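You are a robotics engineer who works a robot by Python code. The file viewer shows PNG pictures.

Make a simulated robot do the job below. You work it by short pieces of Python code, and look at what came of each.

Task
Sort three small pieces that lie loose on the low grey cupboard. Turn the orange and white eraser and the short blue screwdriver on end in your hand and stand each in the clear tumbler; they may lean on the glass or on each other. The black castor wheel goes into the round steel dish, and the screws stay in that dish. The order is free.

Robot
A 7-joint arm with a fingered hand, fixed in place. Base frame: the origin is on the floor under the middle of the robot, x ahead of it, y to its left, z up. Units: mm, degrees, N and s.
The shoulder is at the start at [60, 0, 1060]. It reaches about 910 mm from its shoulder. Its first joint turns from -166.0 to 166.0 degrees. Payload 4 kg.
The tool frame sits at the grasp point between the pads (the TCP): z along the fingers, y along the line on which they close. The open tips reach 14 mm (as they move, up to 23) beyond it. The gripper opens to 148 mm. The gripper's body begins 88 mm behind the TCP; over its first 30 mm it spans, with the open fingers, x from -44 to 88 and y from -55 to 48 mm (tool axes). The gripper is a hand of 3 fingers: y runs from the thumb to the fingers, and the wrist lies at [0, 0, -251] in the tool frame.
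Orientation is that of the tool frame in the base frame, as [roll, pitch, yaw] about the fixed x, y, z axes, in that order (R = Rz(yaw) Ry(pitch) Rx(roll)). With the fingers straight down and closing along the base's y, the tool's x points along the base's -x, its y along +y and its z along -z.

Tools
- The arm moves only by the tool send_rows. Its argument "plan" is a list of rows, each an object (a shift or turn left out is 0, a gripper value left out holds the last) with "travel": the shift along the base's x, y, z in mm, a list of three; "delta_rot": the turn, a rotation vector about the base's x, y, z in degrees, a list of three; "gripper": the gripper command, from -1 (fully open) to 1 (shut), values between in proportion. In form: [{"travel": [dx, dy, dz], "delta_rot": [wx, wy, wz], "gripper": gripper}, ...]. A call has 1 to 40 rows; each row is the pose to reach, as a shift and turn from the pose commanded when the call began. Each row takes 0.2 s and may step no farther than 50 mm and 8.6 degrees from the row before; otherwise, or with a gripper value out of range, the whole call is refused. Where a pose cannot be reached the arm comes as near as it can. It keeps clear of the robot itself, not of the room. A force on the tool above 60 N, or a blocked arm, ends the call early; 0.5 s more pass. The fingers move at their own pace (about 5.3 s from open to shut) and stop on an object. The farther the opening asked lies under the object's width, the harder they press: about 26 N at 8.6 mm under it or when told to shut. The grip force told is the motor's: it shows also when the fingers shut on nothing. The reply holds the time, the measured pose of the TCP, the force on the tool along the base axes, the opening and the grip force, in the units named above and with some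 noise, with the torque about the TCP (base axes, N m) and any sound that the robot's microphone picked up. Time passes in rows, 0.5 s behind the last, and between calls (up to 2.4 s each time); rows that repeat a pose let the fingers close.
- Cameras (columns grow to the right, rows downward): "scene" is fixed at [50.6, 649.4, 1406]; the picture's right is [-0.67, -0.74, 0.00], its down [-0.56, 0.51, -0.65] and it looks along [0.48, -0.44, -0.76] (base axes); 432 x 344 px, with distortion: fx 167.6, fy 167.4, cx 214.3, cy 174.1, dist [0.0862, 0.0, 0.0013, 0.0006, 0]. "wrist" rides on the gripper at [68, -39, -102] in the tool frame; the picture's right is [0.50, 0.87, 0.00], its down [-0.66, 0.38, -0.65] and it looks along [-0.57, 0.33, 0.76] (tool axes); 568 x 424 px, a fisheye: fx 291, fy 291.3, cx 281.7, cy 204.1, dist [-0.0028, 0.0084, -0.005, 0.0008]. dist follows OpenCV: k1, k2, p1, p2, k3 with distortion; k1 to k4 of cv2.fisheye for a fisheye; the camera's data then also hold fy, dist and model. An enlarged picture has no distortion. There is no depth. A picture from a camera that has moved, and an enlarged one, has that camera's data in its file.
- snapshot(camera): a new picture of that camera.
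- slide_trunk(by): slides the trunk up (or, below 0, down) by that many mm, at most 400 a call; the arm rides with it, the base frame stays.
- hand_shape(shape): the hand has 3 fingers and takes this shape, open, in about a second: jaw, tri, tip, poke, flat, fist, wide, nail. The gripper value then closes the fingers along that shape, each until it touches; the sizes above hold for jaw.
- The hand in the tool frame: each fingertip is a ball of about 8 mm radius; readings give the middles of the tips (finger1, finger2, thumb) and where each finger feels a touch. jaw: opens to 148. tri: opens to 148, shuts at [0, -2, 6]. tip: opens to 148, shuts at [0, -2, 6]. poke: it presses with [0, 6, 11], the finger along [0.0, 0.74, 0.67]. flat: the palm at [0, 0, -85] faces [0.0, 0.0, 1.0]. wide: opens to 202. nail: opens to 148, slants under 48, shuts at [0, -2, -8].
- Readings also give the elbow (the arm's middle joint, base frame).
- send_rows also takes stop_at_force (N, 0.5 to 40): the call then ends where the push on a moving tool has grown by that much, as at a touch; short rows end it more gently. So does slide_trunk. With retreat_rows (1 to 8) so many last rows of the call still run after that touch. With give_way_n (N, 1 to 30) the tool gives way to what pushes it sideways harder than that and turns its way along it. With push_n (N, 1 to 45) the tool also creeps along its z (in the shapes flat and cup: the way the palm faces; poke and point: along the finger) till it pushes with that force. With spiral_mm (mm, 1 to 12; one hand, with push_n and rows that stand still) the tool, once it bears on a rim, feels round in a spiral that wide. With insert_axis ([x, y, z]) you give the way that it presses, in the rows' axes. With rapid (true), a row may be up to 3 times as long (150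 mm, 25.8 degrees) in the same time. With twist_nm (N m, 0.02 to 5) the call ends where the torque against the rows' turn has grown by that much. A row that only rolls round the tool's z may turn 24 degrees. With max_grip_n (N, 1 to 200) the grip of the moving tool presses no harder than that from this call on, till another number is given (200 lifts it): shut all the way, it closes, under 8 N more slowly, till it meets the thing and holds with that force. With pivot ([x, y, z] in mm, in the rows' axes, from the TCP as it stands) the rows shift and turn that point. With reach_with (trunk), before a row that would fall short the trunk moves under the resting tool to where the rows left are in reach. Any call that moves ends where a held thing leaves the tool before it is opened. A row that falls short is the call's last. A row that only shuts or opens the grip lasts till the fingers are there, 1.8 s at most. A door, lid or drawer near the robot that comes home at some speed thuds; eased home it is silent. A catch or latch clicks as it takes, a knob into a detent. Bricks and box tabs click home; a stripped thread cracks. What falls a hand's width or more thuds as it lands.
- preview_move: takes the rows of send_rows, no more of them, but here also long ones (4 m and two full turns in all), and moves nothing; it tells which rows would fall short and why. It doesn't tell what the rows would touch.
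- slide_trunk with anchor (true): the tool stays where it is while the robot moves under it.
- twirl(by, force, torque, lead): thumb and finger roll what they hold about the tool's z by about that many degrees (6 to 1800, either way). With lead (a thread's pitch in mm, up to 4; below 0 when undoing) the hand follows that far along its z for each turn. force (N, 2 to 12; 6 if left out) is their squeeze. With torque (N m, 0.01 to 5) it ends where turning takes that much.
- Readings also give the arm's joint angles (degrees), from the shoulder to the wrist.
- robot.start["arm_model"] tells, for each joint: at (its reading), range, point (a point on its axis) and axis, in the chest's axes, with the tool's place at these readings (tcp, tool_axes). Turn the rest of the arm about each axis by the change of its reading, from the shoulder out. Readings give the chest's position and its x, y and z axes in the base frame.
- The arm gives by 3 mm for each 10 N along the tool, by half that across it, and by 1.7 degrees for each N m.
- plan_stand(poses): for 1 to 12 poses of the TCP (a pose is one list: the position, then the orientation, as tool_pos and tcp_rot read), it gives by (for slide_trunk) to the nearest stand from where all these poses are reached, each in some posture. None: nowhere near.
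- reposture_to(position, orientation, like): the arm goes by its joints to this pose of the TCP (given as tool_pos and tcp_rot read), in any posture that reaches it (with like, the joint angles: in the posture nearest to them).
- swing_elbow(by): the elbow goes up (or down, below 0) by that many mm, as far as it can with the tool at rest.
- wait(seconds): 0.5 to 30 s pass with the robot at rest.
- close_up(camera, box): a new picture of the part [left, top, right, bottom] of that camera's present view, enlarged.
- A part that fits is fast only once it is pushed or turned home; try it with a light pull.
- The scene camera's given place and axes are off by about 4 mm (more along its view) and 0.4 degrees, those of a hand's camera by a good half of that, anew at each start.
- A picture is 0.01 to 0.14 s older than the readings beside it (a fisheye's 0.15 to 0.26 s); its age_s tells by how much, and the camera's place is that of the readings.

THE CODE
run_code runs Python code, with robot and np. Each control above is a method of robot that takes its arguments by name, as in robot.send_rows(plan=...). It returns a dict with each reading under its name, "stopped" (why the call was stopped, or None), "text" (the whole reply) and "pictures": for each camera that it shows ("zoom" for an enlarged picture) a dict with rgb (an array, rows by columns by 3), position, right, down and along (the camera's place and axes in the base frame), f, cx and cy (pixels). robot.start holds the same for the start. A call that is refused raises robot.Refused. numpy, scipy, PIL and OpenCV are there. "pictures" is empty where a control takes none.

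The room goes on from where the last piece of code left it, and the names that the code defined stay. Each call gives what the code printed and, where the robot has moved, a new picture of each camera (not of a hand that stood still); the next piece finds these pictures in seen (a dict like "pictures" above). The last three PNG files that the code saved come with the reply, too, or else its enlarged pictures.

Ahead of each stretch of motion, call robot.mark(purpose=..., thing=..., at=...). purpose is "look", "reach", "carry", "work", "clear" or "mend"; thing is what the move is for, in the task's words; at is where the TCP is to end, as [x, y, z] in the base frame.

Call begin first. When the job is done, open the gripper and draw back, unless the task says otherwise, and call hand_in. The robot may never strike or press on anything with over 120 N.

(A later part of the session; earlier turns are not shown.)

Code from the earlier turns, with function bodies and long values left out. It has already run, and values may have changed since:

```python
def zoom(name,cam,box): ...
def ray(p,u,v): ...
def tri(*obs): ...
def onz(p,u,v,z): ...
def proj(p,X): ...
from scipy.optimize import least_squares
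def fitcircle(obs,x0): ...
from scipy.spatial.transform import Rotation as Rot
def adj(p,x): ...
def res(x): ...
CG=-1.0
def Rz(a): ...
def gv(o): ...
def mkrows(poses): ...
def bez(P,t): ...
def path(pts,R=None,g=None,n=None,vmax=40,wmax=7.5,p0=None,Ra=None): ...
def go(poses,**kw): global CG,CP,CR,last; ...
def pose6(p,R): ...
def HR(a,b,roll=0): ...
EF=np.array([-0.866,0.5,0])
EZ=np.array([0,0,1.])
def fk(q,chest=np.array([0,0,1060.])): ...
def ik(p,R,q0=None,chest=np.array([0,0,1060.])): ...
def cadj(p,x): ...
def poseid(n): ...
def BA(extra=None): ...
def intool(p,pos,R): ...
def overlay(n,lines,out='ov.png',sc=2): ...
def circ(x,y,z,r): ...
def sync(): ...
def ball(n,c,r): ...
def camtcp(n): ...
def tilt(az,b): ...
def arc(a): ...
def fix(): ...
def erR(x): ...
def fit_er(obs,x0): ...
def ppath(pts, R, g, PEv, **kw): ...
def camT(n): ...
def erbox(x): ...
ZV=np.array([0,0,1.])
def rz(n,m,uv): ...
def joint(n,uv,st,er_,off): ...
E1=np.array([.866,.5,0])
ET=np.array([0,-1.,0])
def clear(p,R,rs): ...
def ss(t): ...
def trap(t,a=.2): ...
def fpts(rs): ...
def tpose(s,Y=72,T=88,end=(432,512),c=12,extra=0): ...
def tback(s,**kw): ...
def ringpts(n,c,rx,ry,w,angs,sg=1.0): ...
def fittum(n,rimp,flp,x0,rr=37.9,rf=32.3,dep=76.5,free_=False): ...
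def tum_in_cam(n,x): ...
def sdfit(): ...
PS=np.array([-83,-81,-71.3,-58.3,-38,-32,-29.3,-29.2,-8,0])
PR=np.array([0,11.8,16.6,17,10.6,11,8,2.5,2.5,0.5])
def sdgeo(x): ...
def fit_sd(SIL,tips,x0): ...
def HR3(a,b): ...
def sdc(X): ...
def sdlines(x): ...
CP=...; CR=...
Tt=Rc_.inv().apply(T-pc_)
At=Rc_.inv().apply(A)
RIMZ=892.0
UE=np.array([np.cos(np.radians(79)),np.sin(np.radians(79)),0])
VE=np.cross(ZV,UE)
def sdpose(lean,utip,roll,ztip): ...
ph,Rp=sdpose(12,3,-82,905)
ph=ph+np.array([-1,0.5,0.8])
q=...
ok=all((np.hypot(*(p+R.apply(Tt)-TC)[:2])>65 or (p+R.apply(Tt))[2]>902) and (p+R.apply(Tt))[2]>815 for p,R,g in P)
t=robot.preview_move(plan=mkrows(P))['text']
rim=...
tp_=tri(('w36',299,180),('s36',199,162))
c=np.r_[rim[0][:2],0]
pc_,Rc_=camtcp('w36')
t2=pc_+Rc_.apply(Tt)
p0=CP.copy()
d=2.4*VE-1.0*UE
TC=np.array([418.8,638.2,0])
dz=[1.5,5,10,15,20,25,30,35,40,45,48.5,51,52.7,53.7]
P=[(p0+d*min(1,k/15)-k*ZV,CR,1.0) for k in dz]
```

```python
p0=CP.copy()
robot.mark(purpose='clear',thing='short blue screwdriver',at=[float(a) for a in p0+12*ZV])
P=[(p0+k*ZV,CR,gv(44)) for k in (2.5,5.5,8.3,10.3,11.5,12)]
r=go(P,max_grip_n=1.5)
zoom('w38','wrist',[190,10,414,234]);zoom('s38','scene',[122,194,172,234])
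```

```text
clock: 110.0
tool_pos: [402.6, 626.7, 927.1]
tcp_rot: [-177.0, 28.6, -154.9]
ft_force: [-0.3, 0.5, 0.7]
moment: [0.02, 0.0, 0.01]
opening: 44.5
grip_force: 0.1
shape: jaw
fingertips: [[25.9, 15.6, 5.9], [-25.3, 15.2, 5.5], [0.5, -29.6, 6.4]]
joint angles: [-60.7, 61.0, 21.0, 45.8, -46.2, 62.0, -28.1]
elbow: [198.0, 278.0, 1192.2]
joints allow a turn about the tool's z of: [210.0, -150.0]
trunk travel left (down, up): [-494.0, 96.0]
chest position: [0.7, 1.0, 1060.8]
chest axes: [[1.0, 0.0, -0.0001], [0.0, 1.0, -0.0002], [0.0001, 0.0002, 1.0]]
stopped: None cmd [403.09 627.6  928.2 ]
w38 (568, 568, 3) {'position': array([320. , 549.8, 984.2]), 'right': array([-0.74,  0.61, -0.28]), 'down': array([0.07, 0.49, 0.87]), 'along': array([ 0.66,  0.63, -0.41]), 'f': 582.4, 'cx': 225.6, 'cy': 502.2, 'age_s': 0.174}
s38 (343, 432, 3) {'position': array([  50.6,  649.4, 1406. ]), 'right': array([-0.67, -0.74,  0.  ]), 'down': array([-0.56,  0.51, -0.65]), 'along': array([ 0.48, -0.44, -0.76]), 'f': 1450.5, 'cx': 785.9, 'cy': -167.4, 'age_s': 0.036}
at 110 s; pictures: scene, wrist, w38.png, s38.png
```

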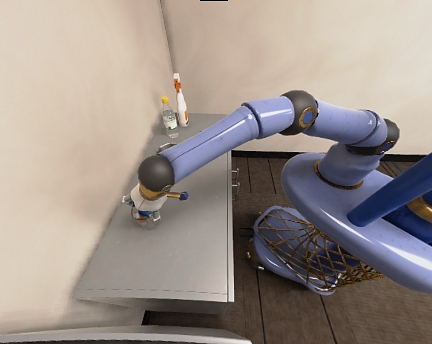

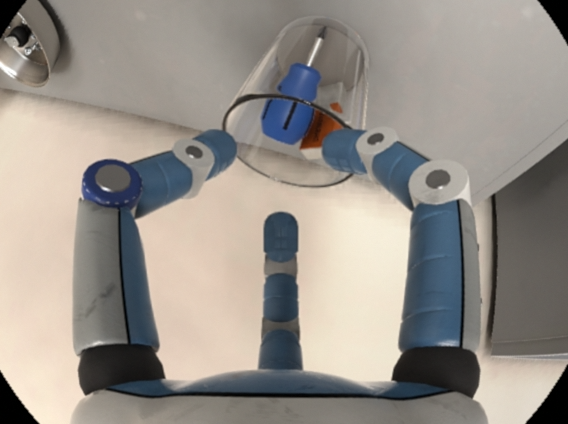

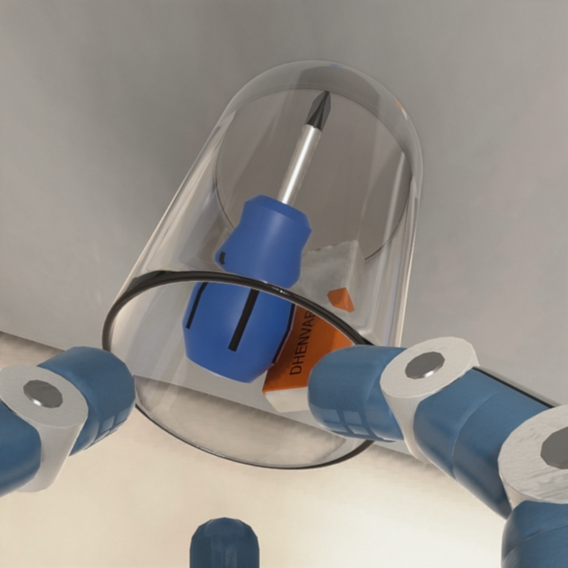

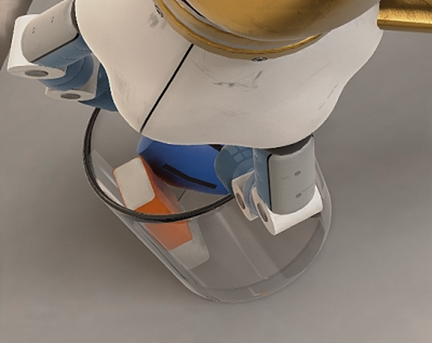

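```python
zoom('w38_b','wrist',[245,60,345,160]);zoom('s38_b','scene',[128,204,158,228])
fix()
print(onz('w38',327,92,815),np.hypot(*(onz('w38',327,92,815)-TC)[:2]))
```

```text
w38_b (568, 568, 3) {'position': array([320. , 549.8, 984.2]), 'right': array([-0.74,  0.61, -0.28]), 'down': array([0.07, 0.49, 0.87]), 'along': array([ 0.66,  0.63, -0.41]), 'f': 1433.3, 'cx': 209.8, 'cy': 786.8, 'age_s': 0.174}
s38_b (343, 432, 3) {'position': array([  50.6,  649.4, 1406. ]), 'right': array([-0.67, -0.74,  0.  ]), 'down': array([-0.56,  0.51, -0.65]), 'along': array([ 0.48, -0.44, -0.76]), 'f': 2413.1, 'cx': 1220.8, 'cy': -419.8, 'age_s': 0.036}
[397.97 612.26 815.  ] 33.26527961115621
at 110 s; pictures: w38_b.png, s38_b.png
```

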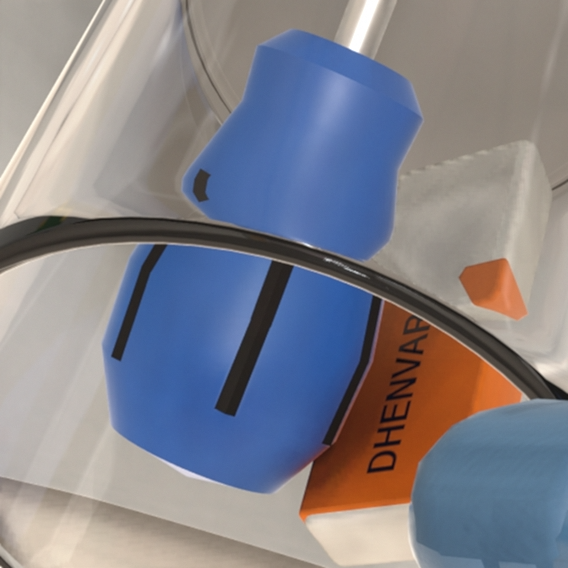

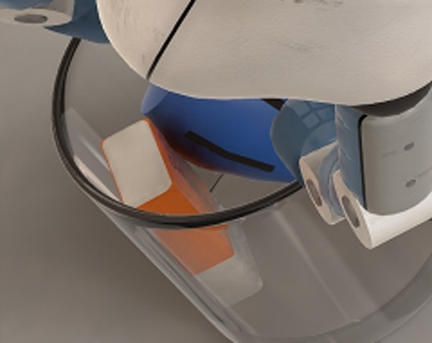

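```python
S38={'w38_b':[(102,350),(112,428),(125,270),(272,492),(328,448),(368,365)],'s38_b':[(141,110),(175,145),(220,170),(280,181)]}
x38=fit_sd(S38,[('w38',327,94)],[399,614,815,35,50])
T,A=sdgeo(x38);H=T-71*A;print('lean',90-x38[4],'tip',(T-TC)@UE,(T-TC)@VE,'handle',H,(H-TC)@UE,(H-TC)@VE,'butt',T-81*A)
overlay('w38_b',sdlines(x38));overlay('s38_b',sdlines(x38),out='ov2.png')
```

```text
[340.44 566.63 941.92  37.88  41.91] 3.8598295604508404
lean 48.09462799175907 tip -85.21048678772999 63.265073618801296 handle [298.73 534.18 989.34] -125.02093710138037 98.01231151339606 butt [292.86 529.61 996.02]
at 110 s; pictures: ov.png, ov2.png
```

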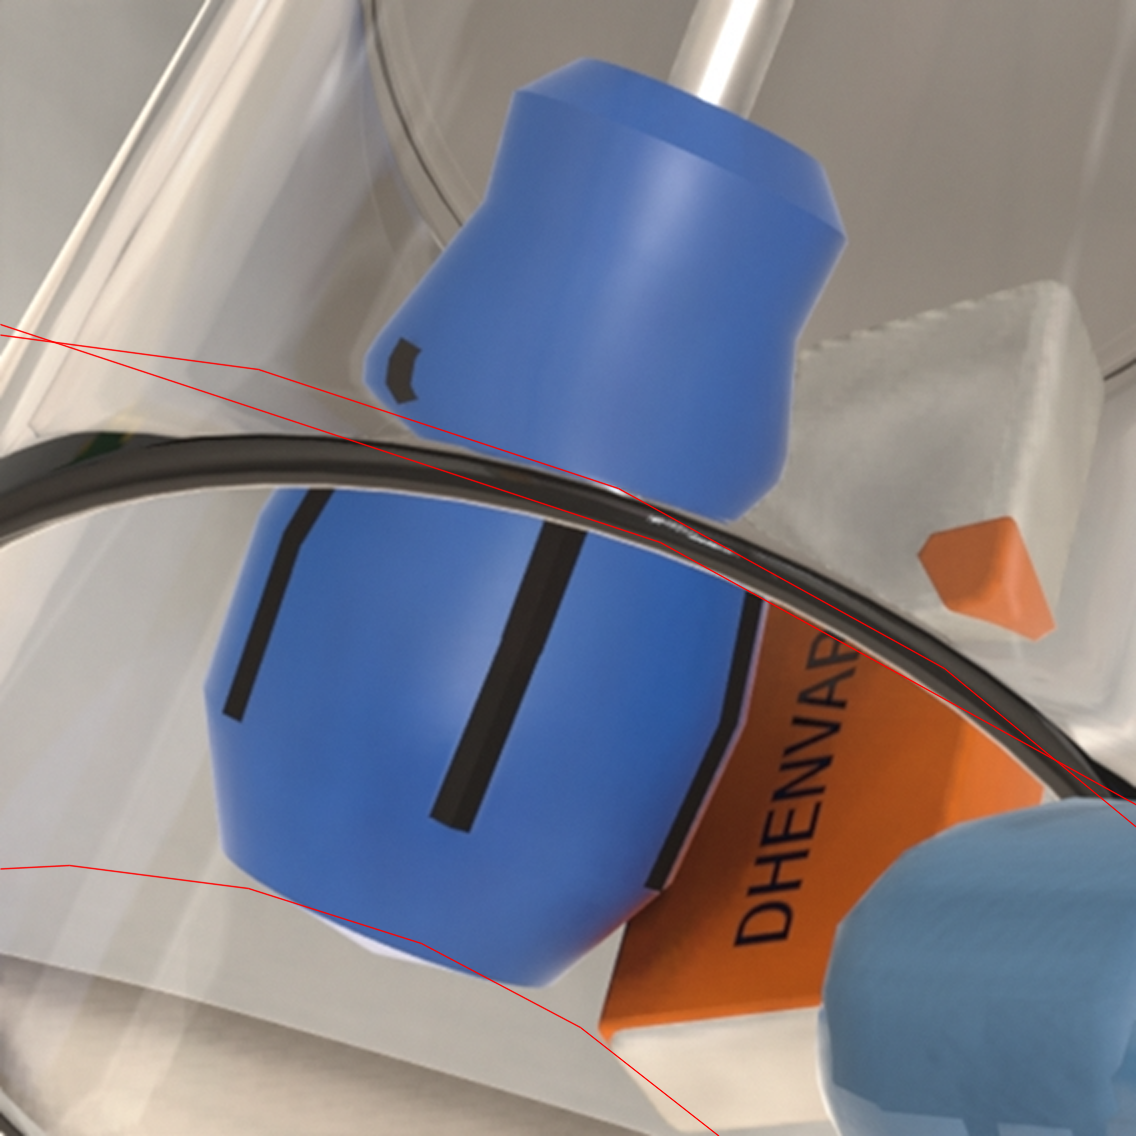

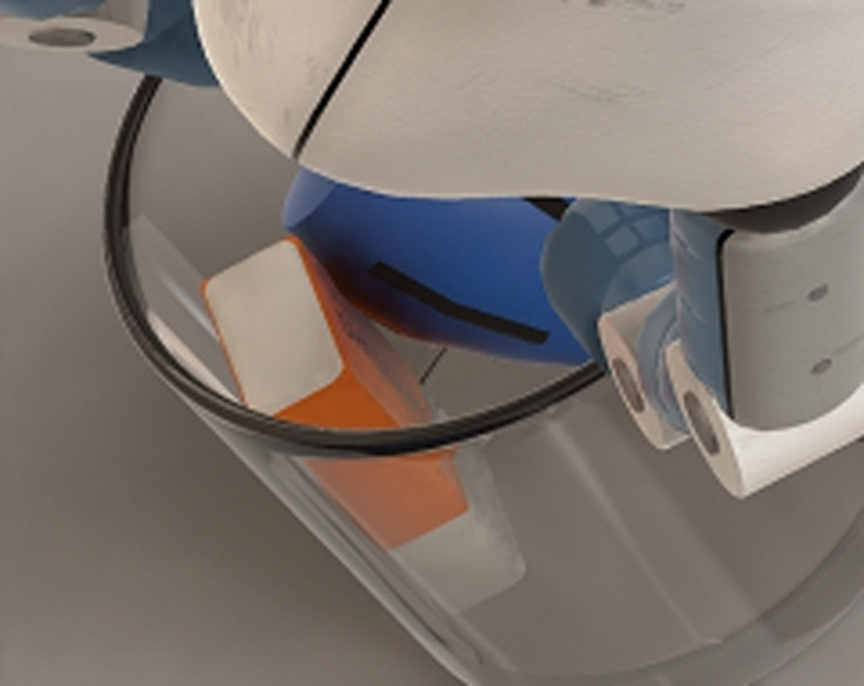

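```python
x38=fit_sd(S38,[('w38',327,94)],[399,614,815,232,55])
T,A=sdgeo(x38);H=T-71*A;print('lean',90-x38[4],'tip',(T-TC)@UE,(T-TC)@VE,'handle',H,(H-TC)@UE,(H-TC)@VE,'butt',T-81*A)
print(tri(('w38_b',326,443),('s38_b',187,135)))
overlay('w38_b',sdlines(x38));overlay('s38_b',sdlines(x38),out='ov2.png')
```

```text
[398.97 613.33 813.37 215.89  43.82] 0.3359338507212678
lean 46.179486119659714 tip -28.194355161287216 14.722987326794355 handle [440.47 643.37 862.53] 9.20546237158475 -20.284125333247538 butt [446.31 647.6  869.45]
(array([427.71, 652.92, 867.83]), [0.7, 0.7])
at 110 s; pictures: ov.png, ov2.png
```

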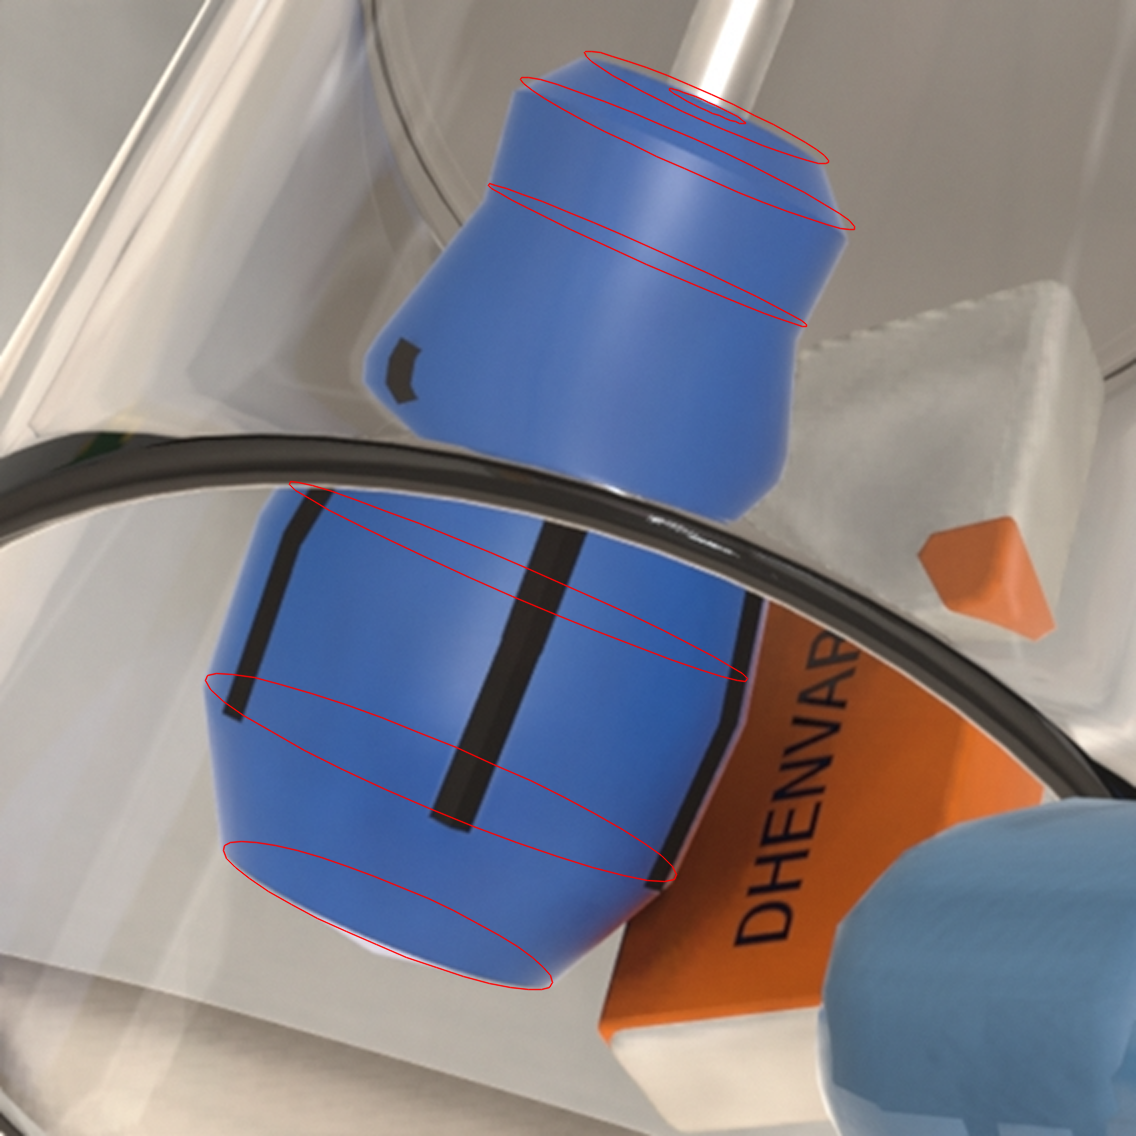

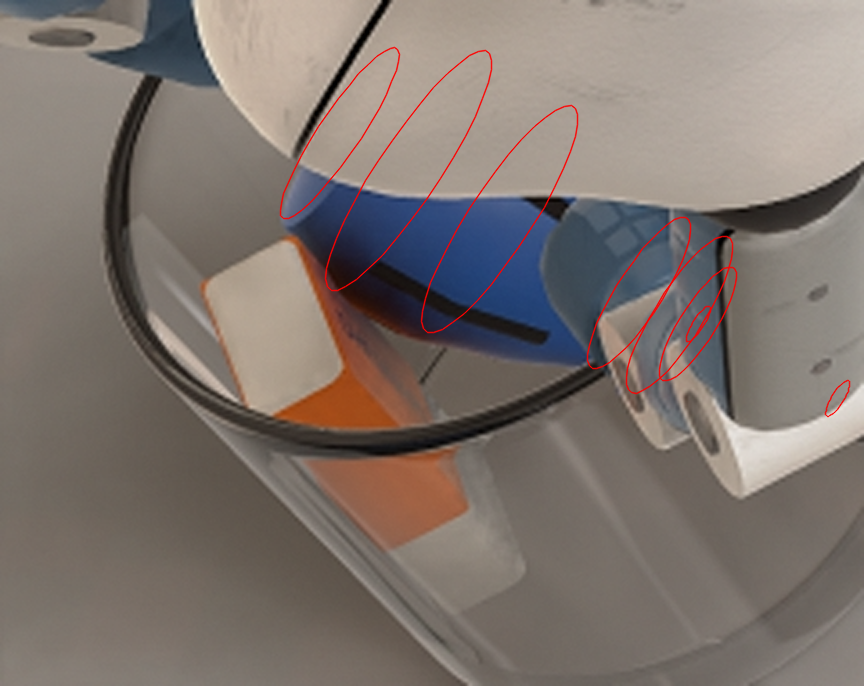

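```python
from scipy.optimize import minimize
FLZ=814.5
def rin(z): return 32.3+(z-FLZ)*(36.3-32.3)/(RIMZ-FLZ)
def rout(z): return 39.5+(z-RIMZ)*0.055
SS=np.r_[np.linspace(-81,-29.3,40),np.linspace(-29.2,0,20)];SR=np.interp(SS,PS[1:],PR[1:])
PP=np.c_[np.r_[[-81]*6,SS,[-29.25]*5],np.r_[np.linspace(0,11,6),SR,np.linspace(2.5,8,5)]]
def sddist(X,T,A):
    d=X-T;s_=d@A;r_=np.linalg.norm(d-np.outer(s_,A),axis=1)
    D=np.hypot(s_[:,None]-PP[:,0],r_[:,None]-PP[:,1]);i=D.argmin(1);dd=D.min(1)
    ins=(s_>-81)&(s_<0)&(r_<np.interp(s_,PS[1:],PR[1:]));return np.where(ins,-dd,dd),PP[i,0]
def uvz(u,v,z): return TC+u*UE+v*VE+z*ZV
edge=np.array([uvz(19+3*(z-FLZ)/60,-8.5,z) for z in np.linspace(840,875,12)])
thr=np.linspace(0,2*np.pi,73)
def state(al):
    T=TC+31.6*np.array([np.cos(np.radians(al)),np.sin(np.radians(al)),0])+(FLZ+.3)*ZV
    def cons(x):
        _,A=sdgeo(np.r_[T,x]);a=np.cross(A,ZV);a/=np.linalg.norm(a);b=np.cross(A,a);o=[]
        for s_,r_ in((-81,11.8),(-71.3,16.6),(-58.3,15.8)):
            X=T+s_*A+r_*(np.outer(np.cos(thr),a)+np.outer(np.sin(thr),b));o.append((rin(X[:,2])-np.hypot(*(X-TC)[:,:2].T)).min())
        return np.r_[o,sddist(edge,T,A)[0].min()]
    H=uvz(5,-17,0);d=(T-H)[:2];x0=[np.degrees(np.arctan2(d[1],d[0])),np.degrees(np.arccos(np.linalg.norm(d)/71))]
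    s=minimize(lambda x:x[1],x0,constraints={'type':'ineq','fun':cons},method='SLSQP');return np.r_[T,s.x]
STS={al:state(al) for al in(231,240,250,260,270,280,290,300)}
for al,x in STS.items():
    T,A=sdgeo(x);H=T-71*A;print(al,'az',x[3]%360,'lean',90-x[4],(H-TC)@UE,(H-TC)@VE)
```

```text
231 az 50.99986082447117 lean 219.9991976479881 12.394023383274671 -6.590144681201949
240 az 255.20244818570353 lean 42.78437369006578 18.241845833111743 7.093876532929328
250 az 250.05547160288552 lean 114642.55960501087 -10.19006921688871 1.6348073728725632
260 az 239.56926475896722 lean 36.212297171994614 7.961088978781234 -14.505315017523149
270 az 226.53271484375 lean 167146622864.0946 -72.70232980070676 20.491932327298265
280 az 99.99961131512828 lean 124059.99919765028 13.104927494872692 5.030178726147204
290 az 289.9998806901276 lean 55479645.908357084 16.62410599100743 9.98864673504845
300 az 299.99962580140425 lean 45.90835729499106 14.637187132323087 12.723471366994819
at 110 s; pictures: none, as the robot has not moved
```

```python
def state(al):
    T=TC+31.6*np.array([np.cos(np.radians(al)),np.sin(np.radians(al)),0])+(FLZ+.3)*ZV
    def wall(az,p):
        _,A=sdgeo(np.r_[T,az,p]);a=np.cross(A,ZV);a/=np.linalg.norm(a);b=np.cross(A,a);o=[]
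        for s_,r_ in((-81,11.8),(-71.3,16.6),(-58.3,15.8)):
            X=T+s_*A+r_*(np.outer(np.cos(thr),a)+np.outer(np.sin(thr),b));o.append((rin(X[:,2])-np.hypot(*(X-TC)[:,:2].T)).min())
        return min(o)
    best=None
    for az in np.arange(al-38,al+.1,.25):
        ps=[p for p in np.arange(38,75,.25) if wall(az,p)>=0][:1]
        if not ps: continue
        x=np.r_[T,az,ps[0]]
        if sddist(edge,*sdgeo(x))[0].min()<0: break
        best=x
    return best
STS={al:state(al) for al in(231,245,260,275,290)}
for al,x in STS.items():
    T,A=sdgeo(x);H=T-71*A;print(al,'az',x[3]%360,'lean',90-x[4],((H-TC)@UE).round(1),((H-TC)@VE).round(1))
```

```text
231 az 217.0 lean 43.0 8.1 -17.6
245 az 226.25 lean 41.25 8.7 -17.7
260 az 236.25 lean 38.25 8.9 -17.5
275 az 247.0 lean 34.5 9.0 -17.1
290 az 258.25 lean 30.5 8.9 -16.7
at 110 s; pictures: none, as the robot has not moved
```

```python
SHO=np.array([60.6,1,1060.8])
def tumd(X,rad):
    rr=np.hypot(*(X-TC)[:,:2].T);z=X[:,2];zc=np.minimum(z,RIMZ);dr=np.maximum(np.maximum(rin(zc)-rr,rr-rout(zc)),0)
    return np.hypot(dr,z-zc)-rad
def tumin(X,rad):
    rr=np.hypot(*(X-TC)[:,:2].T);z=X[:,2]
    return np.where(z<RIMZ,rin(z)-rr-rad,tumd(X,rad))
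def erd(X,rad):
    u=(X-TC)@UE;v=(X-TC)@VE
    return np.sqrt(np.maximum(19-u,0)**2+np.maximum(abs(v-2)-11.5,0)**2+np.maximum(X[:,2]-876,0)**2)-rad
PPh=PP[PP[:,0]<-29.22]
def sd2(X,T,A):
    d=X-T;s_=d@A;r_=np.linalg.norm(d-np.outer(s_,A),axis=1)
    dh=np.hypot(s_[:,None]-PPh[:,0],r_[:,None]-PPh[:,1]).min(1);ins=(s_>-81)&(s_<-29.3)&(r_<np.interp(s_,PS[1:],PR[1:]))
    return np.where(ins,-dh,dh),np.hypot(s_-np.clip(s_,-29,-5),r_)-2.5,s_
def hand(x): return Rot.from_rotvec(np.radians([x[1],x[2],0]))*HR(x[0],0)
def evalp(R,r_,tip,xs_,f=None):
    f=fpts([r_]*3) if f is None else f
    p=tip-R.apply(f[42,:3]);X=R.apply(f[:,:3])+p;i=slice(42,84);o=np.r_[0:42,84:126];T,A=sdgeo(xs_)
    dh,ds,s_=sd2(X[i],T,A);side=np.cross(A,ZV);side/=np.linalg.norm(side)
    return dict(wall=tumin(X[i],f[i,3]).min(),er=erd(X[i],f[i,3]).min(),floor=tip[2]-9-FLZ,out=tumd(X[o],f[o,3]).min(),table=(X[o,2]-f[o,3]).min()-800,
      reach=650-np.linalg.norm(p-251*R.apply(EZ)-SHO),handle=(dh-f[i,3]).min(),shaft=(ds-f[i,3]).min(),s=s_[np.argmin(ds-f[i,3])],sh=s_[np.argmin(dh-f[i,3])],side=(tip-T)@side),p
als=[231,245,260,275,290]
def cost(x):
    R=hand(x);f=fpts([x[3]]*3);r=[]
    for k,al in enumerate(als):
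        e,_=evalp(R,x[3],TC+x[4+3*k:7+3*k],STS[al],f)
        r+=[2*min(0,e['wall']-2),2*min(0,e['er']-3),2*min(0,e['floor']-2),min(0,e['out']-4),min(0,e['table']-5),min(0,e['reach']),.7*min(0,e['handle']-1),e['shaft']*.5,min(0,e['side']-9),.02*(e['s']+10)]
    return np.array(r)
res_=[]
for a,r0 in((95,45),(140,45),(140,65),(60,60),(180,75),(110,80)):
    x0=np.r_[a,10,-5,r0,np.concatenate([[21*np.cos(np.radians(al-36)),21*np.sin(np.radians(al-36)),828] for al in als])]
    lo=np.full(len(x0),-np.inf);hi=-lo;lo[3]=20;hi[3]=82
    s=least_squares(cost,x0,bounds=(lo,hi),max_nfev=120,diff_step=None);res_.append(s);print(round(s.cost,2),s.x[:4])
s=min(res_,key=lambda s:s.cost)
for k,al in enumerate(als):
    t_=s.x[4+3*k:7+3*k];print(al,np.hypot(*t_[:2]).round(1),np.degrees(np.arctan2(t_[1],t_[0])).round()%360,t_[2].round(1),{a:round(float(b),1) for a,b in evalp(hand(s.x),s.x[3],TC+t_,STS[al])[0].items()})
```

```text
4.02 [102.28   7.76  -2.3   39.79]
3.02 [110.97  13.78   2.2   29.41]
3.93 [108.8   10.65   1.24  37.97]
9.12 [82.87  0.97 -5.66 48.59]
38.65 [176.91  14.16 -26.12  81.92]
3.04 [110.46  13.57   1.85  29.35]
231 18.5 205.0 826.2 {'wall': 1.8, 'er': 13.6, 'floor': 2.7, 'out': 4.0, 'table': 4.9, 'reach': -0.1, 'handle': -0.5, 'shaft': 0.3, 's': -16.9, 'sh': -27.6, 'side': 11.5}
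245 21.8 223.0 826.3 {'wall': 2.0, 'er': 19.3, 'floor': 2.8, 'out': 10.6, 'table': 5.0, 'reach': 5.2, 'handle': 1.0, 'shaft': 0.0, 's': -14.0, 'sh': -25.5, 'side': 11.2}
260 22.1 239.0 826.2 {'wall': 2.0, 'er': 21.6, 'floor': 2.7, 'out': 16.1, 'table': 5.0, 'reach': 6.1, 'handle': 0.6, 'shaft': 0.7, 's': -13.2, 'sh': -27.2, 'side': 11.8}
275 22.2 252.0 826.2 {'wall': 1.9, 'er': 22.7, 'floor': 2.7, 'out': 20.5, 'table': 4.9, 'reach': 5.2, 'handle': 0.0, 'shaft': 1.7, 's': -12.7, 'sh': -27.7, 'side': 12.9}
290 22.2 265.0 826.2 {'wall': 1.9, 'er': 22.8, 'floor': 2.7, 'out': 24.0, 'table': 4.9, 'reach': 3.2, 'handle': -0.5, 'shaft': 2.9, 's': -12.3, 'sh': -29.8, 'side': 14.1}
at 110 s; pictures: none, as the robot has not moved
```

```python
als=[231,231,245,260,275,290]
def unpack(x):
    Rs_=[hand(x[:3]*(1-k/5)+x[22:25]*k/5) for k in range(6)];ts=[TC+x[4+3*k:7+3*k] for k in range(6)];return Rs_,ts
def cost(x,show=False):
    f=fpts([x[3]]*3);r=[];Rs_,ts=unpack(x)
    def base(e): return [2*min(0,e['wall']-2.5),2*min(0,e['er']-5),2*min(0,e['floor']-4),min(0,e['out']-5),min(0,e['table']-7),min(0,e['reach']+1)]
    for h in(70,55,40,25,12):
        t_=ts[0]+np.r_[x[25:27]*min(1,h/40),h];e,_=evalp(Rs_[0],x[3],t_,STS[231],f);r+=base(e)+[min(0,e['handle']-4),min(0,e['shaft']-4)]
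        if show: print('h',h,{a:round(float(b),1) for a,b in e.items()})
    for k,al in enumerate(als):
        e,_=evalp(Rs_[k],x[3],ts[k],STS[al],f);r+=base(e)
        r+=[min(0,e['handle']-3),min(0,e['shaft']-3),min(0,e['side']-9)] if k==0 else [.4*min(0,e['handle']-.5),e['shaft']*.4,min(0,e['side']-9)]
        if show: t_=ts[k]-TC;print(al,np.hypot(*t_[:2]).round(1),np.degrees(np.arctan2(t_[1],t_[0])).round()%360,t_[2].round(1),{a:round(float(b),1) for a,b in e.items()})
    return np.r_[r,.01*(x[:3]-x[22:25]),.01*x[25:27]]
res_=[]
for a,r0 in((100,40),(95,34)):
    x0=np.r_[a,10,-2,r0,np.concatenate([[20*np.cos(np.radians(b)),20*np.sin(np.radians(b)),828] for b in(190,205,223,239,252,265)]),a+20,10,0,-2,3]
    s=least_squares(cost,x0,max_nfev=150);res_.append(s);print(round(s.cost,2),s.x[:4],s.x[22:])
SOL=min(res_,key=lambda s:s.cost).x;cost(SOL,True);
```

```text
0.1 [92.99 12.4   2.27 30.89] [118.78   7.    -8.05  -1.41  -3.76]
0.1 [91.13 11.96  1.65 30.43] [118.18   6.87  -8.25  -1.39  -3.89]
h 70 {'wall': 9.9, 'er': 34.2, 'floor': 82.7, 'out': 5.1, 'table': 85.9, 'reach': -1.0, 'handle': 33.4, 'shaft': 61.8, 's': -72.5, 'sh': -72.5, 'side': 16.9}
h 55 {'wall': 3.3, 'er': 25.3, 'floor': 67.7, 'out': 5.5, 'table': 70.9, 'reach': 0.9, 'handle': 24.2, 'shaft': 47.6, 's': -61.6, 'sh': -61.6, 'side': 16.9}
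h 40 {'wall': 2.5, 'er': 20.0, 'floor': 52.7, 'out': 6.3, 'table': 55.9, 'reach': 2.4, 'handle': 16.2, 'shaft': 33.8, 's': -50.6, 'sh': -50.6, 'side': 16.9}
h 25 {'wall': 2.6, 'er': 13.6, 'floor': 37.7, 'out': 5.8, 'table': 40.9, 'reach': 2.1, 'handle': 9.7, 'shaft': 21.1, 's': -40.5, 'sh': -40.5, 'side': 17.7}
h 12 {'wall': 2.5, 'er': 10.2, 'floor': 24.7, 'out': 5.4, 'table': 27.9, 'reach': 1.6, 'handle': 4.0, 'shaft': 12.6, 's': -31.7, 'sh': -31.7, 'side': 18.4}
231 22.1 186.0 836.2 {'wall': 2.5, 'er': 7.7, 'floor': 12.7, 'out': 5.0, 'table': 15.9, 'reach': 0.9, 'handle': 3.0, 'shaft': 8.7, 's': -23.6, 'sh': -26.7, 'side': 19.1}
231 21.7 207.0 827.5 {'wall': 2.5, 'er': 12.6, 'floor': 4.0, 'out': 11.8, 'table': 8.4, 'reach': 5.2, 'handle': 0.2, 'shaft': 0.2, 's': -15.6, 'sh': -27.3, 'side': 11.4}
245 21.3 223.0 827.5 {'wall': 2.5, 'er': 16.1, 'floor': 4.0, 'out': 16.0, 'table': 8.5, 'reach': 6.1, 'handle': 0.3, 'shaft': 0.1, 's': -15.2, 'sh': -27.1, 'side': 11.2}
260 20.6 240.0 827.5 {'wall': 2.5, 'er': 17.9, 'floor': 4.0, 'out': 19.6, 'table': 9.0, 'reach': 4.8, 'handle': 0.2, 'shaft': 0.2, 's': -15.1, 'sh': -27.3, 'side': 11.4}
275 21.1 256.0 827.5 {'wall': 2.5, 'er': 19.3, 'floor': 4.0, 'out': 23.2, 'table': 10.1, 'reach': 2.7, 'handle': 0.1, 'shaft': 0.2, 's': -14.5, 'sh': -27.1, 'side': 11.4}
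290 21.7 272.0 827.5 {'wall': 2.5, 'er': 19.6, 'floor': 4.0, 'out': 26.2, 'table': 11.6, 'reach': -1.0, 'handle': 0.2, 'shaft': 0.3, 's': -13.9, 'sh': -28.5, 'side': 11.5}
at 110 s; pictures: none, as the robot has not moved
```

```python
RF=30.2;FP=fpts([RF]*3);FT=FP[42,:3]
RsW,tsW=unpack(SOL)
def entry(h): return tsW[0]+np.r_[SOL[25:27]*min(1,h/40),h]
OFF=np.array([-0.4,1.0,1.4])   # commanded minus real, as seen lately
tip0=CP+CR.apply(FT)
P=ppath([tip0+[-8,-5,2],entry(66)+OFF+[0,0,18],entry(66)+OFF],RsW[0],CG,FT,n=10)
print([clear(p-OFF,R,[RF]*3).round() for p,R,_ in P])
assert min(clear(p-OFF,R,[RF]*3).min() for p,R,_ in P)>3.5
t=robot.preview_move(plan=mkrows(P+[(t_+OFF-R.apply(FT),R,CG) for t_,R in zip(tsW,RsW)]))['text'];print(t);assert 'every row' in t
robot.mark(purpose='mend',thing='short blue screwdriver (leans too flat in the tumbler)',at=[float(a) for a in tsW[-1]-RsW[-1].apply(FT)])
r=go(P);ST39=last
zoom('w39','wrist',[170,50,434,314]);zoom('s39','scene',[120,192,176,237])
```

```text
[array([ 7., 38., 21.]), array([ 8., 39., 22.]), array([11., 39., 22.]), array([15., 37., 20.]), array([19., 32., 17.]), array([22., 24., 13.]), array([25., 16.,  9.]), array([25., 11.,  6.]), array([25.,  8.,  4.]), array([25.,  7.,  4.])]
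every row is in reach
fingertips at the last pose, as now bent (base frame): [[420.0, 563.0, 822.0], [420.0, 613.0, 829.0], [465.0, 587.0, 831.0]]
clock: 112.5
tool_pos: [398.1, 599.2, 901.0]
tcp_rot: [172.1, 10.3, -117.6]
ft_force: [-0.5, 0.0, -0.2]
moment: [0.04, -0.04, 0.02]
opening: 44.5
grip_force: 0.0
shape: jaw
fingertips: [[25.9, 15.6, 5.9], [-25.3, 15.2, 5.5], [0.5, -29.6, 6.4]]
joint angles: [-45.8, 69.1, 42.3, 35.4, -32.2, 72.8, -85.6]
elbow: [267.8, 252.2, 1152.2]
joints allow a turn about the tool's z of: [270.0, -90.0]
trunk travel left (down, up): [-494.0, 96.0]
chest position: [0.6, 1.1, 1060.8]
chest axes: [[1.0, 0.0, 0.0], [0.0, 1.0, -0.0003], [0.0, 0.0003, 1.0]]
stopped: None cmd [396.75 600.49 902.48]
w39 (568, 568, 3) {'position': array([405.8, 500.4, 982.8]), 'right': array([-1.  , -0.06,  0.03]), 'down': array([-0.01,  0.59,  0.8 ]), 'along': array([-0.06,  0.8 , -0.59]), 'f': 517.6, 'cx': 232.7, 'cy': 339.2, 'age_s': 0.166}
s39 (343, 432, 3) {'position': array([  50.6,  649.4, 1406. ]), 'right': array([-0.67, -0.74,  0.  ]), 'down': array([-0.56,  0.51, -0.65]), 'along': array([ 0.48, -0.44, -0.76]), 'f': 1291.9, 'cx': 715.5, 'cy': -134.1, 'age_s': 0.028}
at 112 s; pictures: scene, wrist, w39.png, s39.png
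```

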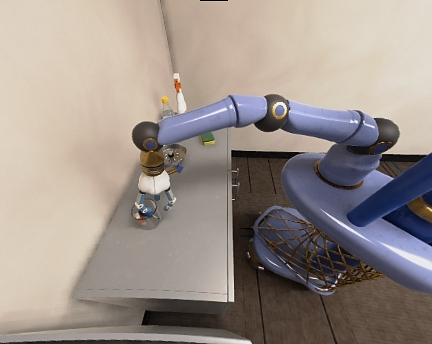

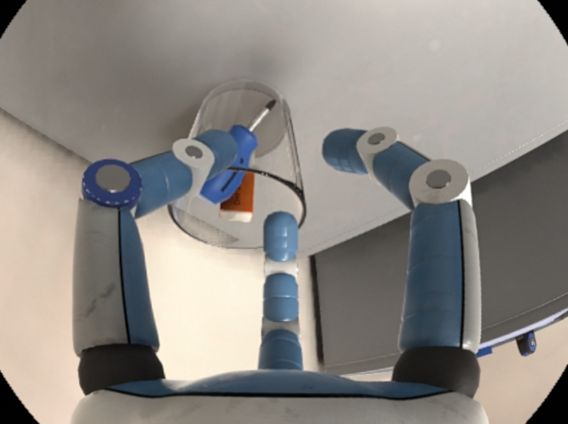

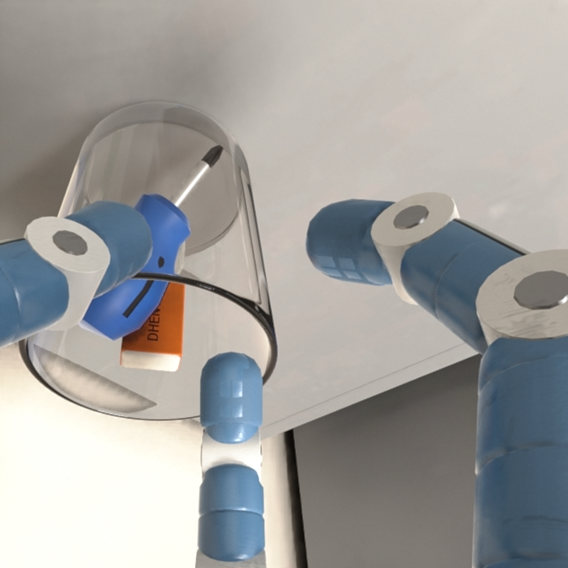

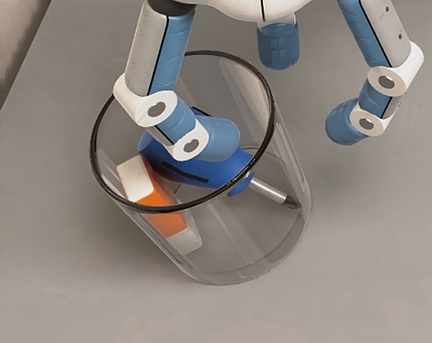

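```python
zoom('w39_b','wrist',[160,75,350,265]);zoom('s39_b','scene',[128,193,172,228])
fix()
rim=fitcircle([('w39',[(22,350),(45,385),(100,411),(160,420),(195,417),(266,378),(274,345),(255,310),(215,288),(170,278),(135,275)]),('s39',[(93,150),(105,187),(135,207),(170,209),(215,193),(255,158),(272,115),(260,78),(225,56),(195,52),(108,103)])],[419,639,892,38]);print(rim)
c=np.r_[rim[0][:2],0]
pc_,Rc_=camtcp('w39')
for nm,o,e in(('f2',(('w39',231,383),('s39',217,139)),EF),('f1',(('w39',346,240),('s39',347,124)),E1),('th',(('w39',112,241),('s39',279,49)),ET)):
    X=tri(*o);print(nm,X,'cam',pc_+Rc_.apply(32.2*e+6*EZ),'read',np.array(ST39['tool_pos'])+Rc_.apply(32.2*e+6*EZ),'plan',CP-OFF+CR.apply(32.2*e+6*EZ))
X=tri(('w39',222,146),('s39',300,207));print('sd tip',X,np.hypot(*(X[0]-c)[:2]),np.degrees(np.arctan2(*(X[0]-c)[1::-1]))%360)
X=Rc_.apply(FP[:,:3])+pc_
L_=[circ(TC[0],TC[1],RIMZ,36.3),circ(TC[0],TC[1],RIMZ,39.5),circ(TC[0],TC[1],FLZ,32.3)]+sdlines(STS[231])
for n,o in(('w39_b','ov.png'),('s39_b','ov2.png')): overlay(n,L_+[ball(n,X[i],FP[i,3]) for i in(0,42,55,69,84)],out=o)
```

```text
w39_b (568, 568, 3) {'position': array([405.8, 500.4, 982.8]), 'right': array([-1.  , -0.06,  0.03]), 'down': array([-0.01,  0.59,  0.8 ]), 'along': array([-0.06,  0.8 , -0.59]), 'f': 772.4, 'cx': 369.7, 'cy': 392.7, 'age_s': 0.166}
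s39_b (343, 432, 3) {'position': array([  50.6,  649.4, 1406. ]), 'right': array([-0.67, -0.74,  0.  ]), 'down': array([-0.56,  0.51, -0.65]), 'along': array([ 0.48, -0.44, -0.76]), 'f': 1657.3, 'cx': 839.8, 'cy': -182.4, 'age_s': 0.028}
(array([420.69, 638.21, 891.54,  38.92]), array([ 0.4,  0.7,  0. ,  0.6,  0.4, -0.9, -0.5,  0.6,  0.4, -0.1,  0.2,
       -1.1, -0.4,  0.4,  0.4, -0. ,  0.1,  0.2, -0.6, -0.7,  0.3, -0.3]))
f2 (array([396.58, 630.08, 904.2 ]), [0.3, 0.3]) cam [396.03 630.97 901.83] read [396.2  631.88 902.17] plan [395.38 632.17 902.2 ]
f1 (array([371.92, 583.27, 893.8 ]), [0.4, 0.4]) cam [370.68 582.25 892.11] read [370.85 583.16 892.44] plan [369.86 583.54 892.52]
th (array([426.46, 585.81, 893.63]), [0.0, 0.0]) cam [426.33 585.54 890.49] read [426.5  586.45 890.83] plan [425.52 586.62 890.96]
sd tip (array([398.76, 613.77, 811.39]), [0.0, 0.0]) 32.834037391270385 228.09479444047523
at 112 s; pictures: s39_b.png, ov.png, ov2.png
```

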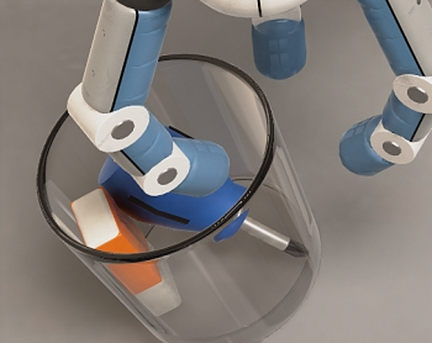

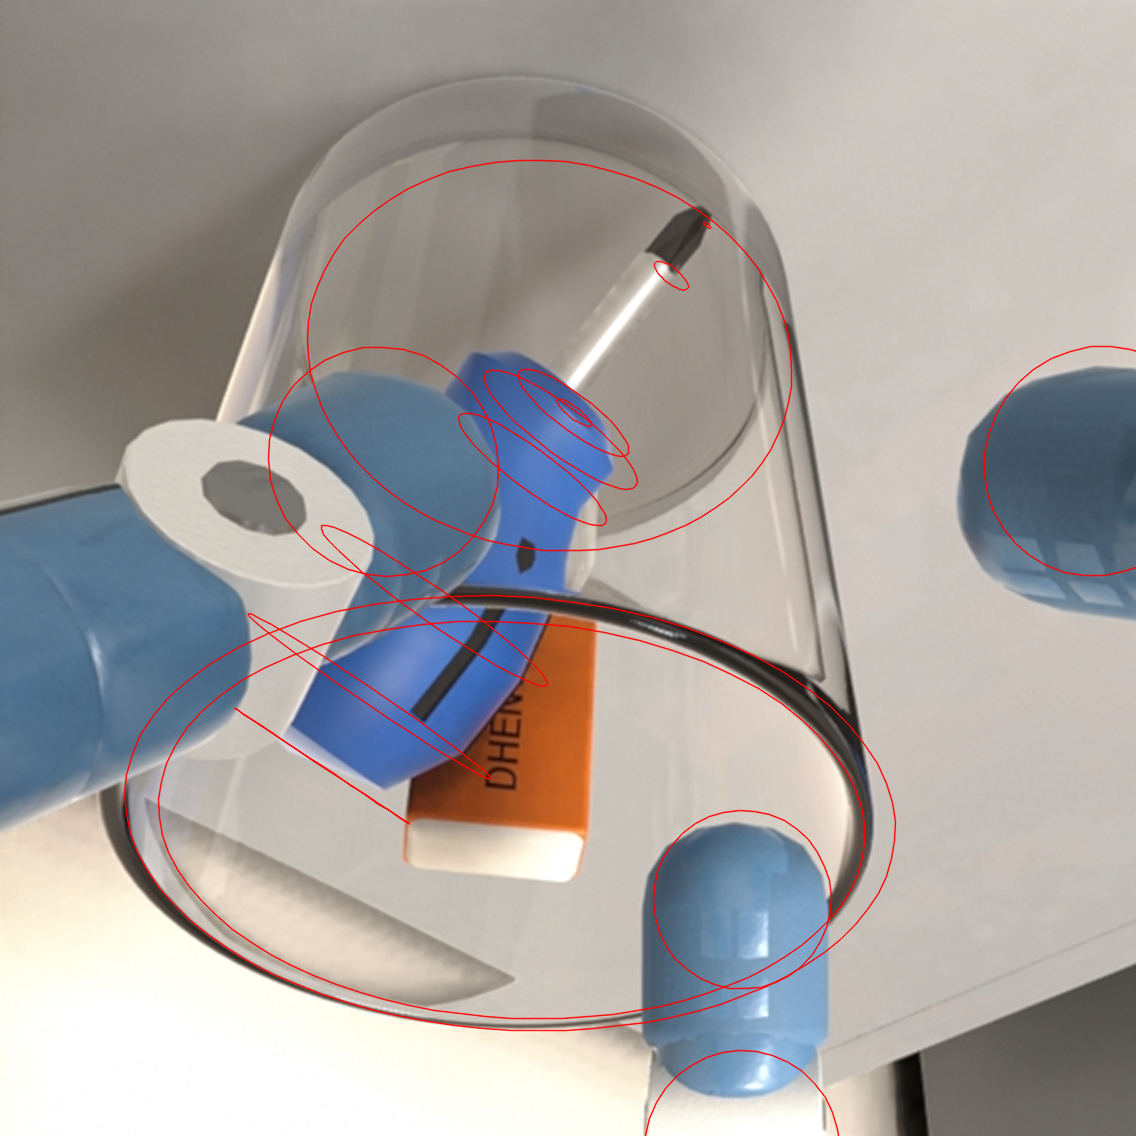

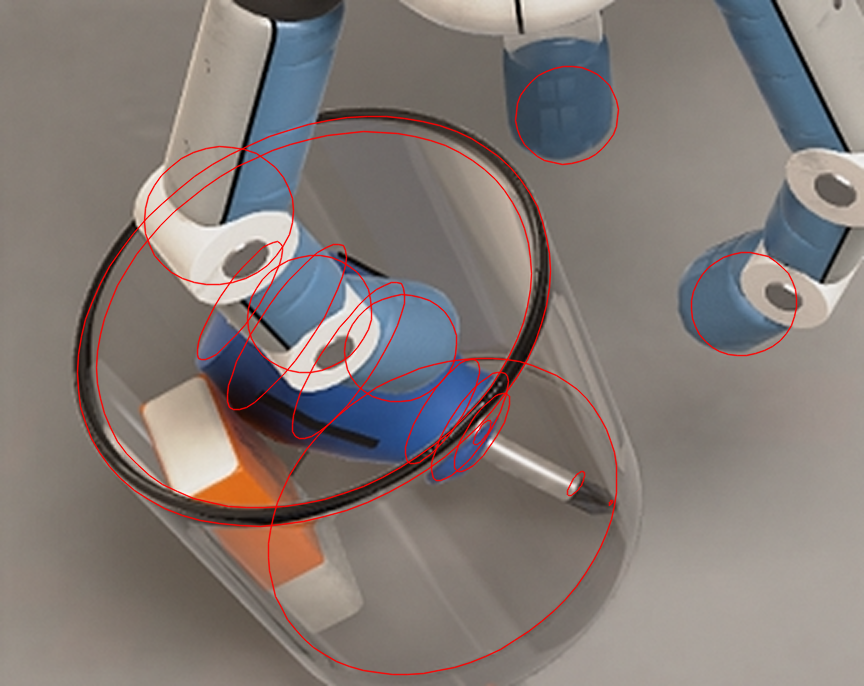

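```python
OFF=OFF+np.array([0.7,0.7,-1.6])
def fpose(t_,R): return (t_+OFF-R.apply(FT),R,CG)
def stage(s_):
    k=min(4,int(s_));w=s_-k;return fpose(tsW[k]*(1-w)+tsW[k+1]*w,hand(SOL[:3]*(1-s_/5)+SOL[22:25]*s_/5))
P=[fpose(entry(h),RsW[0]) for h in(65,62,57,52,47,42,37,32,27,22,17,12,7.5,3.5,0)]+[stage(s_) for s_ in(.25,.48,.65,.75)]
Rk=P[-1][1]
r=go(P,stop_at_force=2)
zoom('w40','wrist',[150,90,374,314]);zoom('s40','scene',[128,196,172,231])
```

```text
clock: 116.6
tool_pos: [402.9, 597.0, 828.8]
tcp_rot: [174.7, 10.4, -113.6]
ft_force: [0.6, -0.9, 0.7]
moment: [-0.02, -0.02, -0.01]
opening: 44.5
grip_force: 0.0
shape: jaw
fingertips: [[25.9, 15.6, 5.9], [-25.3, 15.2, 5.5], [0.5, -29.6, 6.4]]
joint angles: [-45.8, 74.2, 39.9, 38.1, -34.4, 65.4, -88.7]
elbow: [274.1, 254.2, 1127.1]
joints allow a turn about the tool's z of: [280.0, -90.0]
trunk travel left (down, up): [-494.0, 96.0]
chest position: [0.6, 1.1, 1060.8]
chest axes: [[1.0, 0.0, 0.0], [0.0, 1.0, -0.0003], [0.0, 0.0003, 1.0]]
stopped: None cmd [403.   599.41 828.88]
w40 (568, 568, 3) {'position': array([413.8, 501.7, 909.8]), 'right': array([-0.99, -0.12, -0.01]), 'down': array([-0.08,  0.61,  0.79]), 'along': array([-0.09,  0.79, -0.61]), 'f': 649.6, 'cx': 338.5, 'cy': 289.8, 'age_s': 0.165}
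s40 (343, 432, 3) {'position': array([  50.6,  649.4, 1406. ]), 'right': array([-0.67, -0.74,  0.  ]), 'down': array([-0.56,  0.51, -0.65]), 'along': array([ 0.48, -0.44, -0.76]), 'f': 1657.3, 'cx': 839.0, 'cy': -211.3, 'age_s': 0.027}
at 117 s; pictures: scene, wrist, w40.png, s40.png
```

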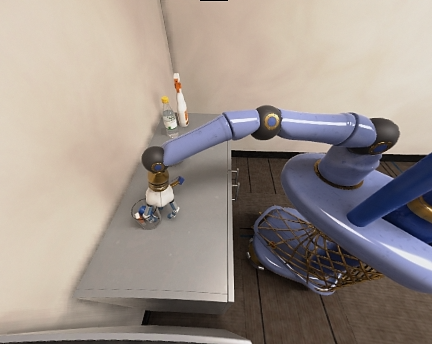

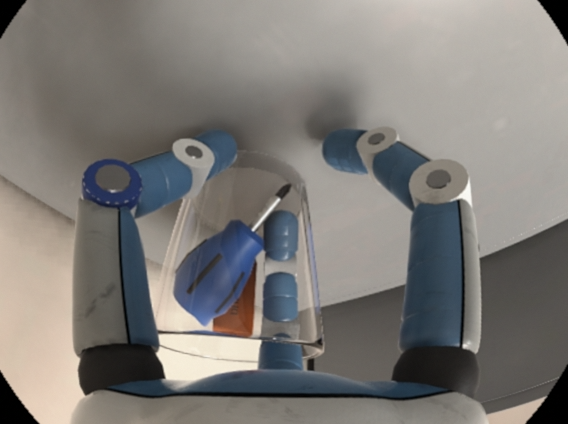

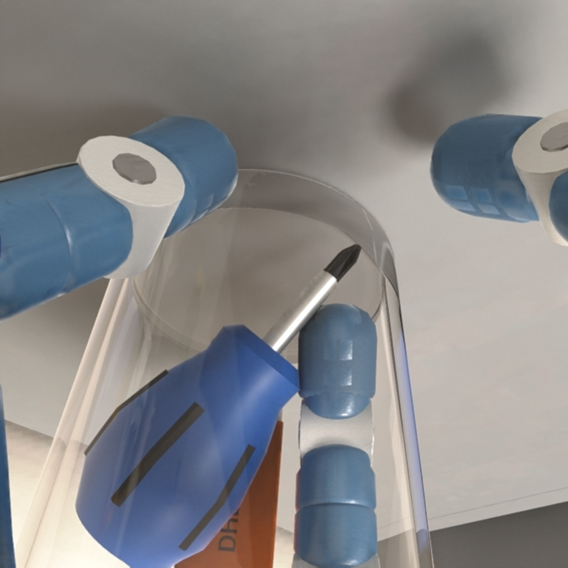

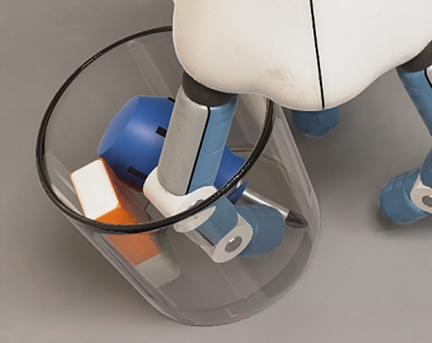

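```python
OFF=OFF+np.array([0,0.5,-1.2])
P=[stage(s_) for s_ in(.9,1.15,1.45,1.8,2.15,2.5,2.8,3.0)]
r=go(P,stop_at_force=3)
zoom('w41','wrist',[160,110,384,334]);zoom('s41','scene',[128,196,172,231])
```

```text
clock: 118.7
tool_pos: [419.6, 590.0, 827.8]
tcp_rot: [-178.0, 9.9, -101.2]
ft_force: [-0.7, -0.2, -0.2]
moment: [-0.04, -0.02, -0.01]
opening: 43.8
grip_force: 0.0
shape: jaw
fingertips: [[25.9, 15.6, 5.9], [-25.4, 13.4, 5.0], [0.5, -29.6, 6.4]]
joint angles: [-46.6, 73.8, 38.2, 38.2, -38.4, 65.8, -98.5]
elbow: [272.3, 253.8, 1125.3]
joints allow a turn about the tool's z of: [290.0, -80.0]
trunk travel left (down, up): [-494.0, 96.0]
chest position: [0.6, 1.0, 1060.8]
chest axes: [[1.0, -0.0001, 0.0], [0.0001, 1.0, -0.0002], [0.0, 0.0002, 1.0]]
stopped: None cmd [418.68 591.37 827.84]
w41 (568, 568, 3) {'position': array([439.2, 500.5, 916.8]), 'right': array([-0.94, -0.31, -0.12]), 'down': array([-0.29,  0.6 ,  0.74]), 'along': array([-0.16,  0.73, -0.66]), 'f': 649.6, 'cx': 311.2, 'cy': 233.7, 'age_s': 0.172}
s41 (343, 432, 3) {'position': array([  50.6,  649.4, 1406. ]), 'right': array([-0.67, -0.74,  0.  ]), 'down': array([-0.56,  0.51, -0.65]), 'along': array([ 0.48, -0.44, -0.76]), 'f': 1657.3, 'cx': 839.0, 'cy': -211.3, 'age_s': 0.034}
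at 119 s; pictures: scene, wrist, w41.png, s41.png
```

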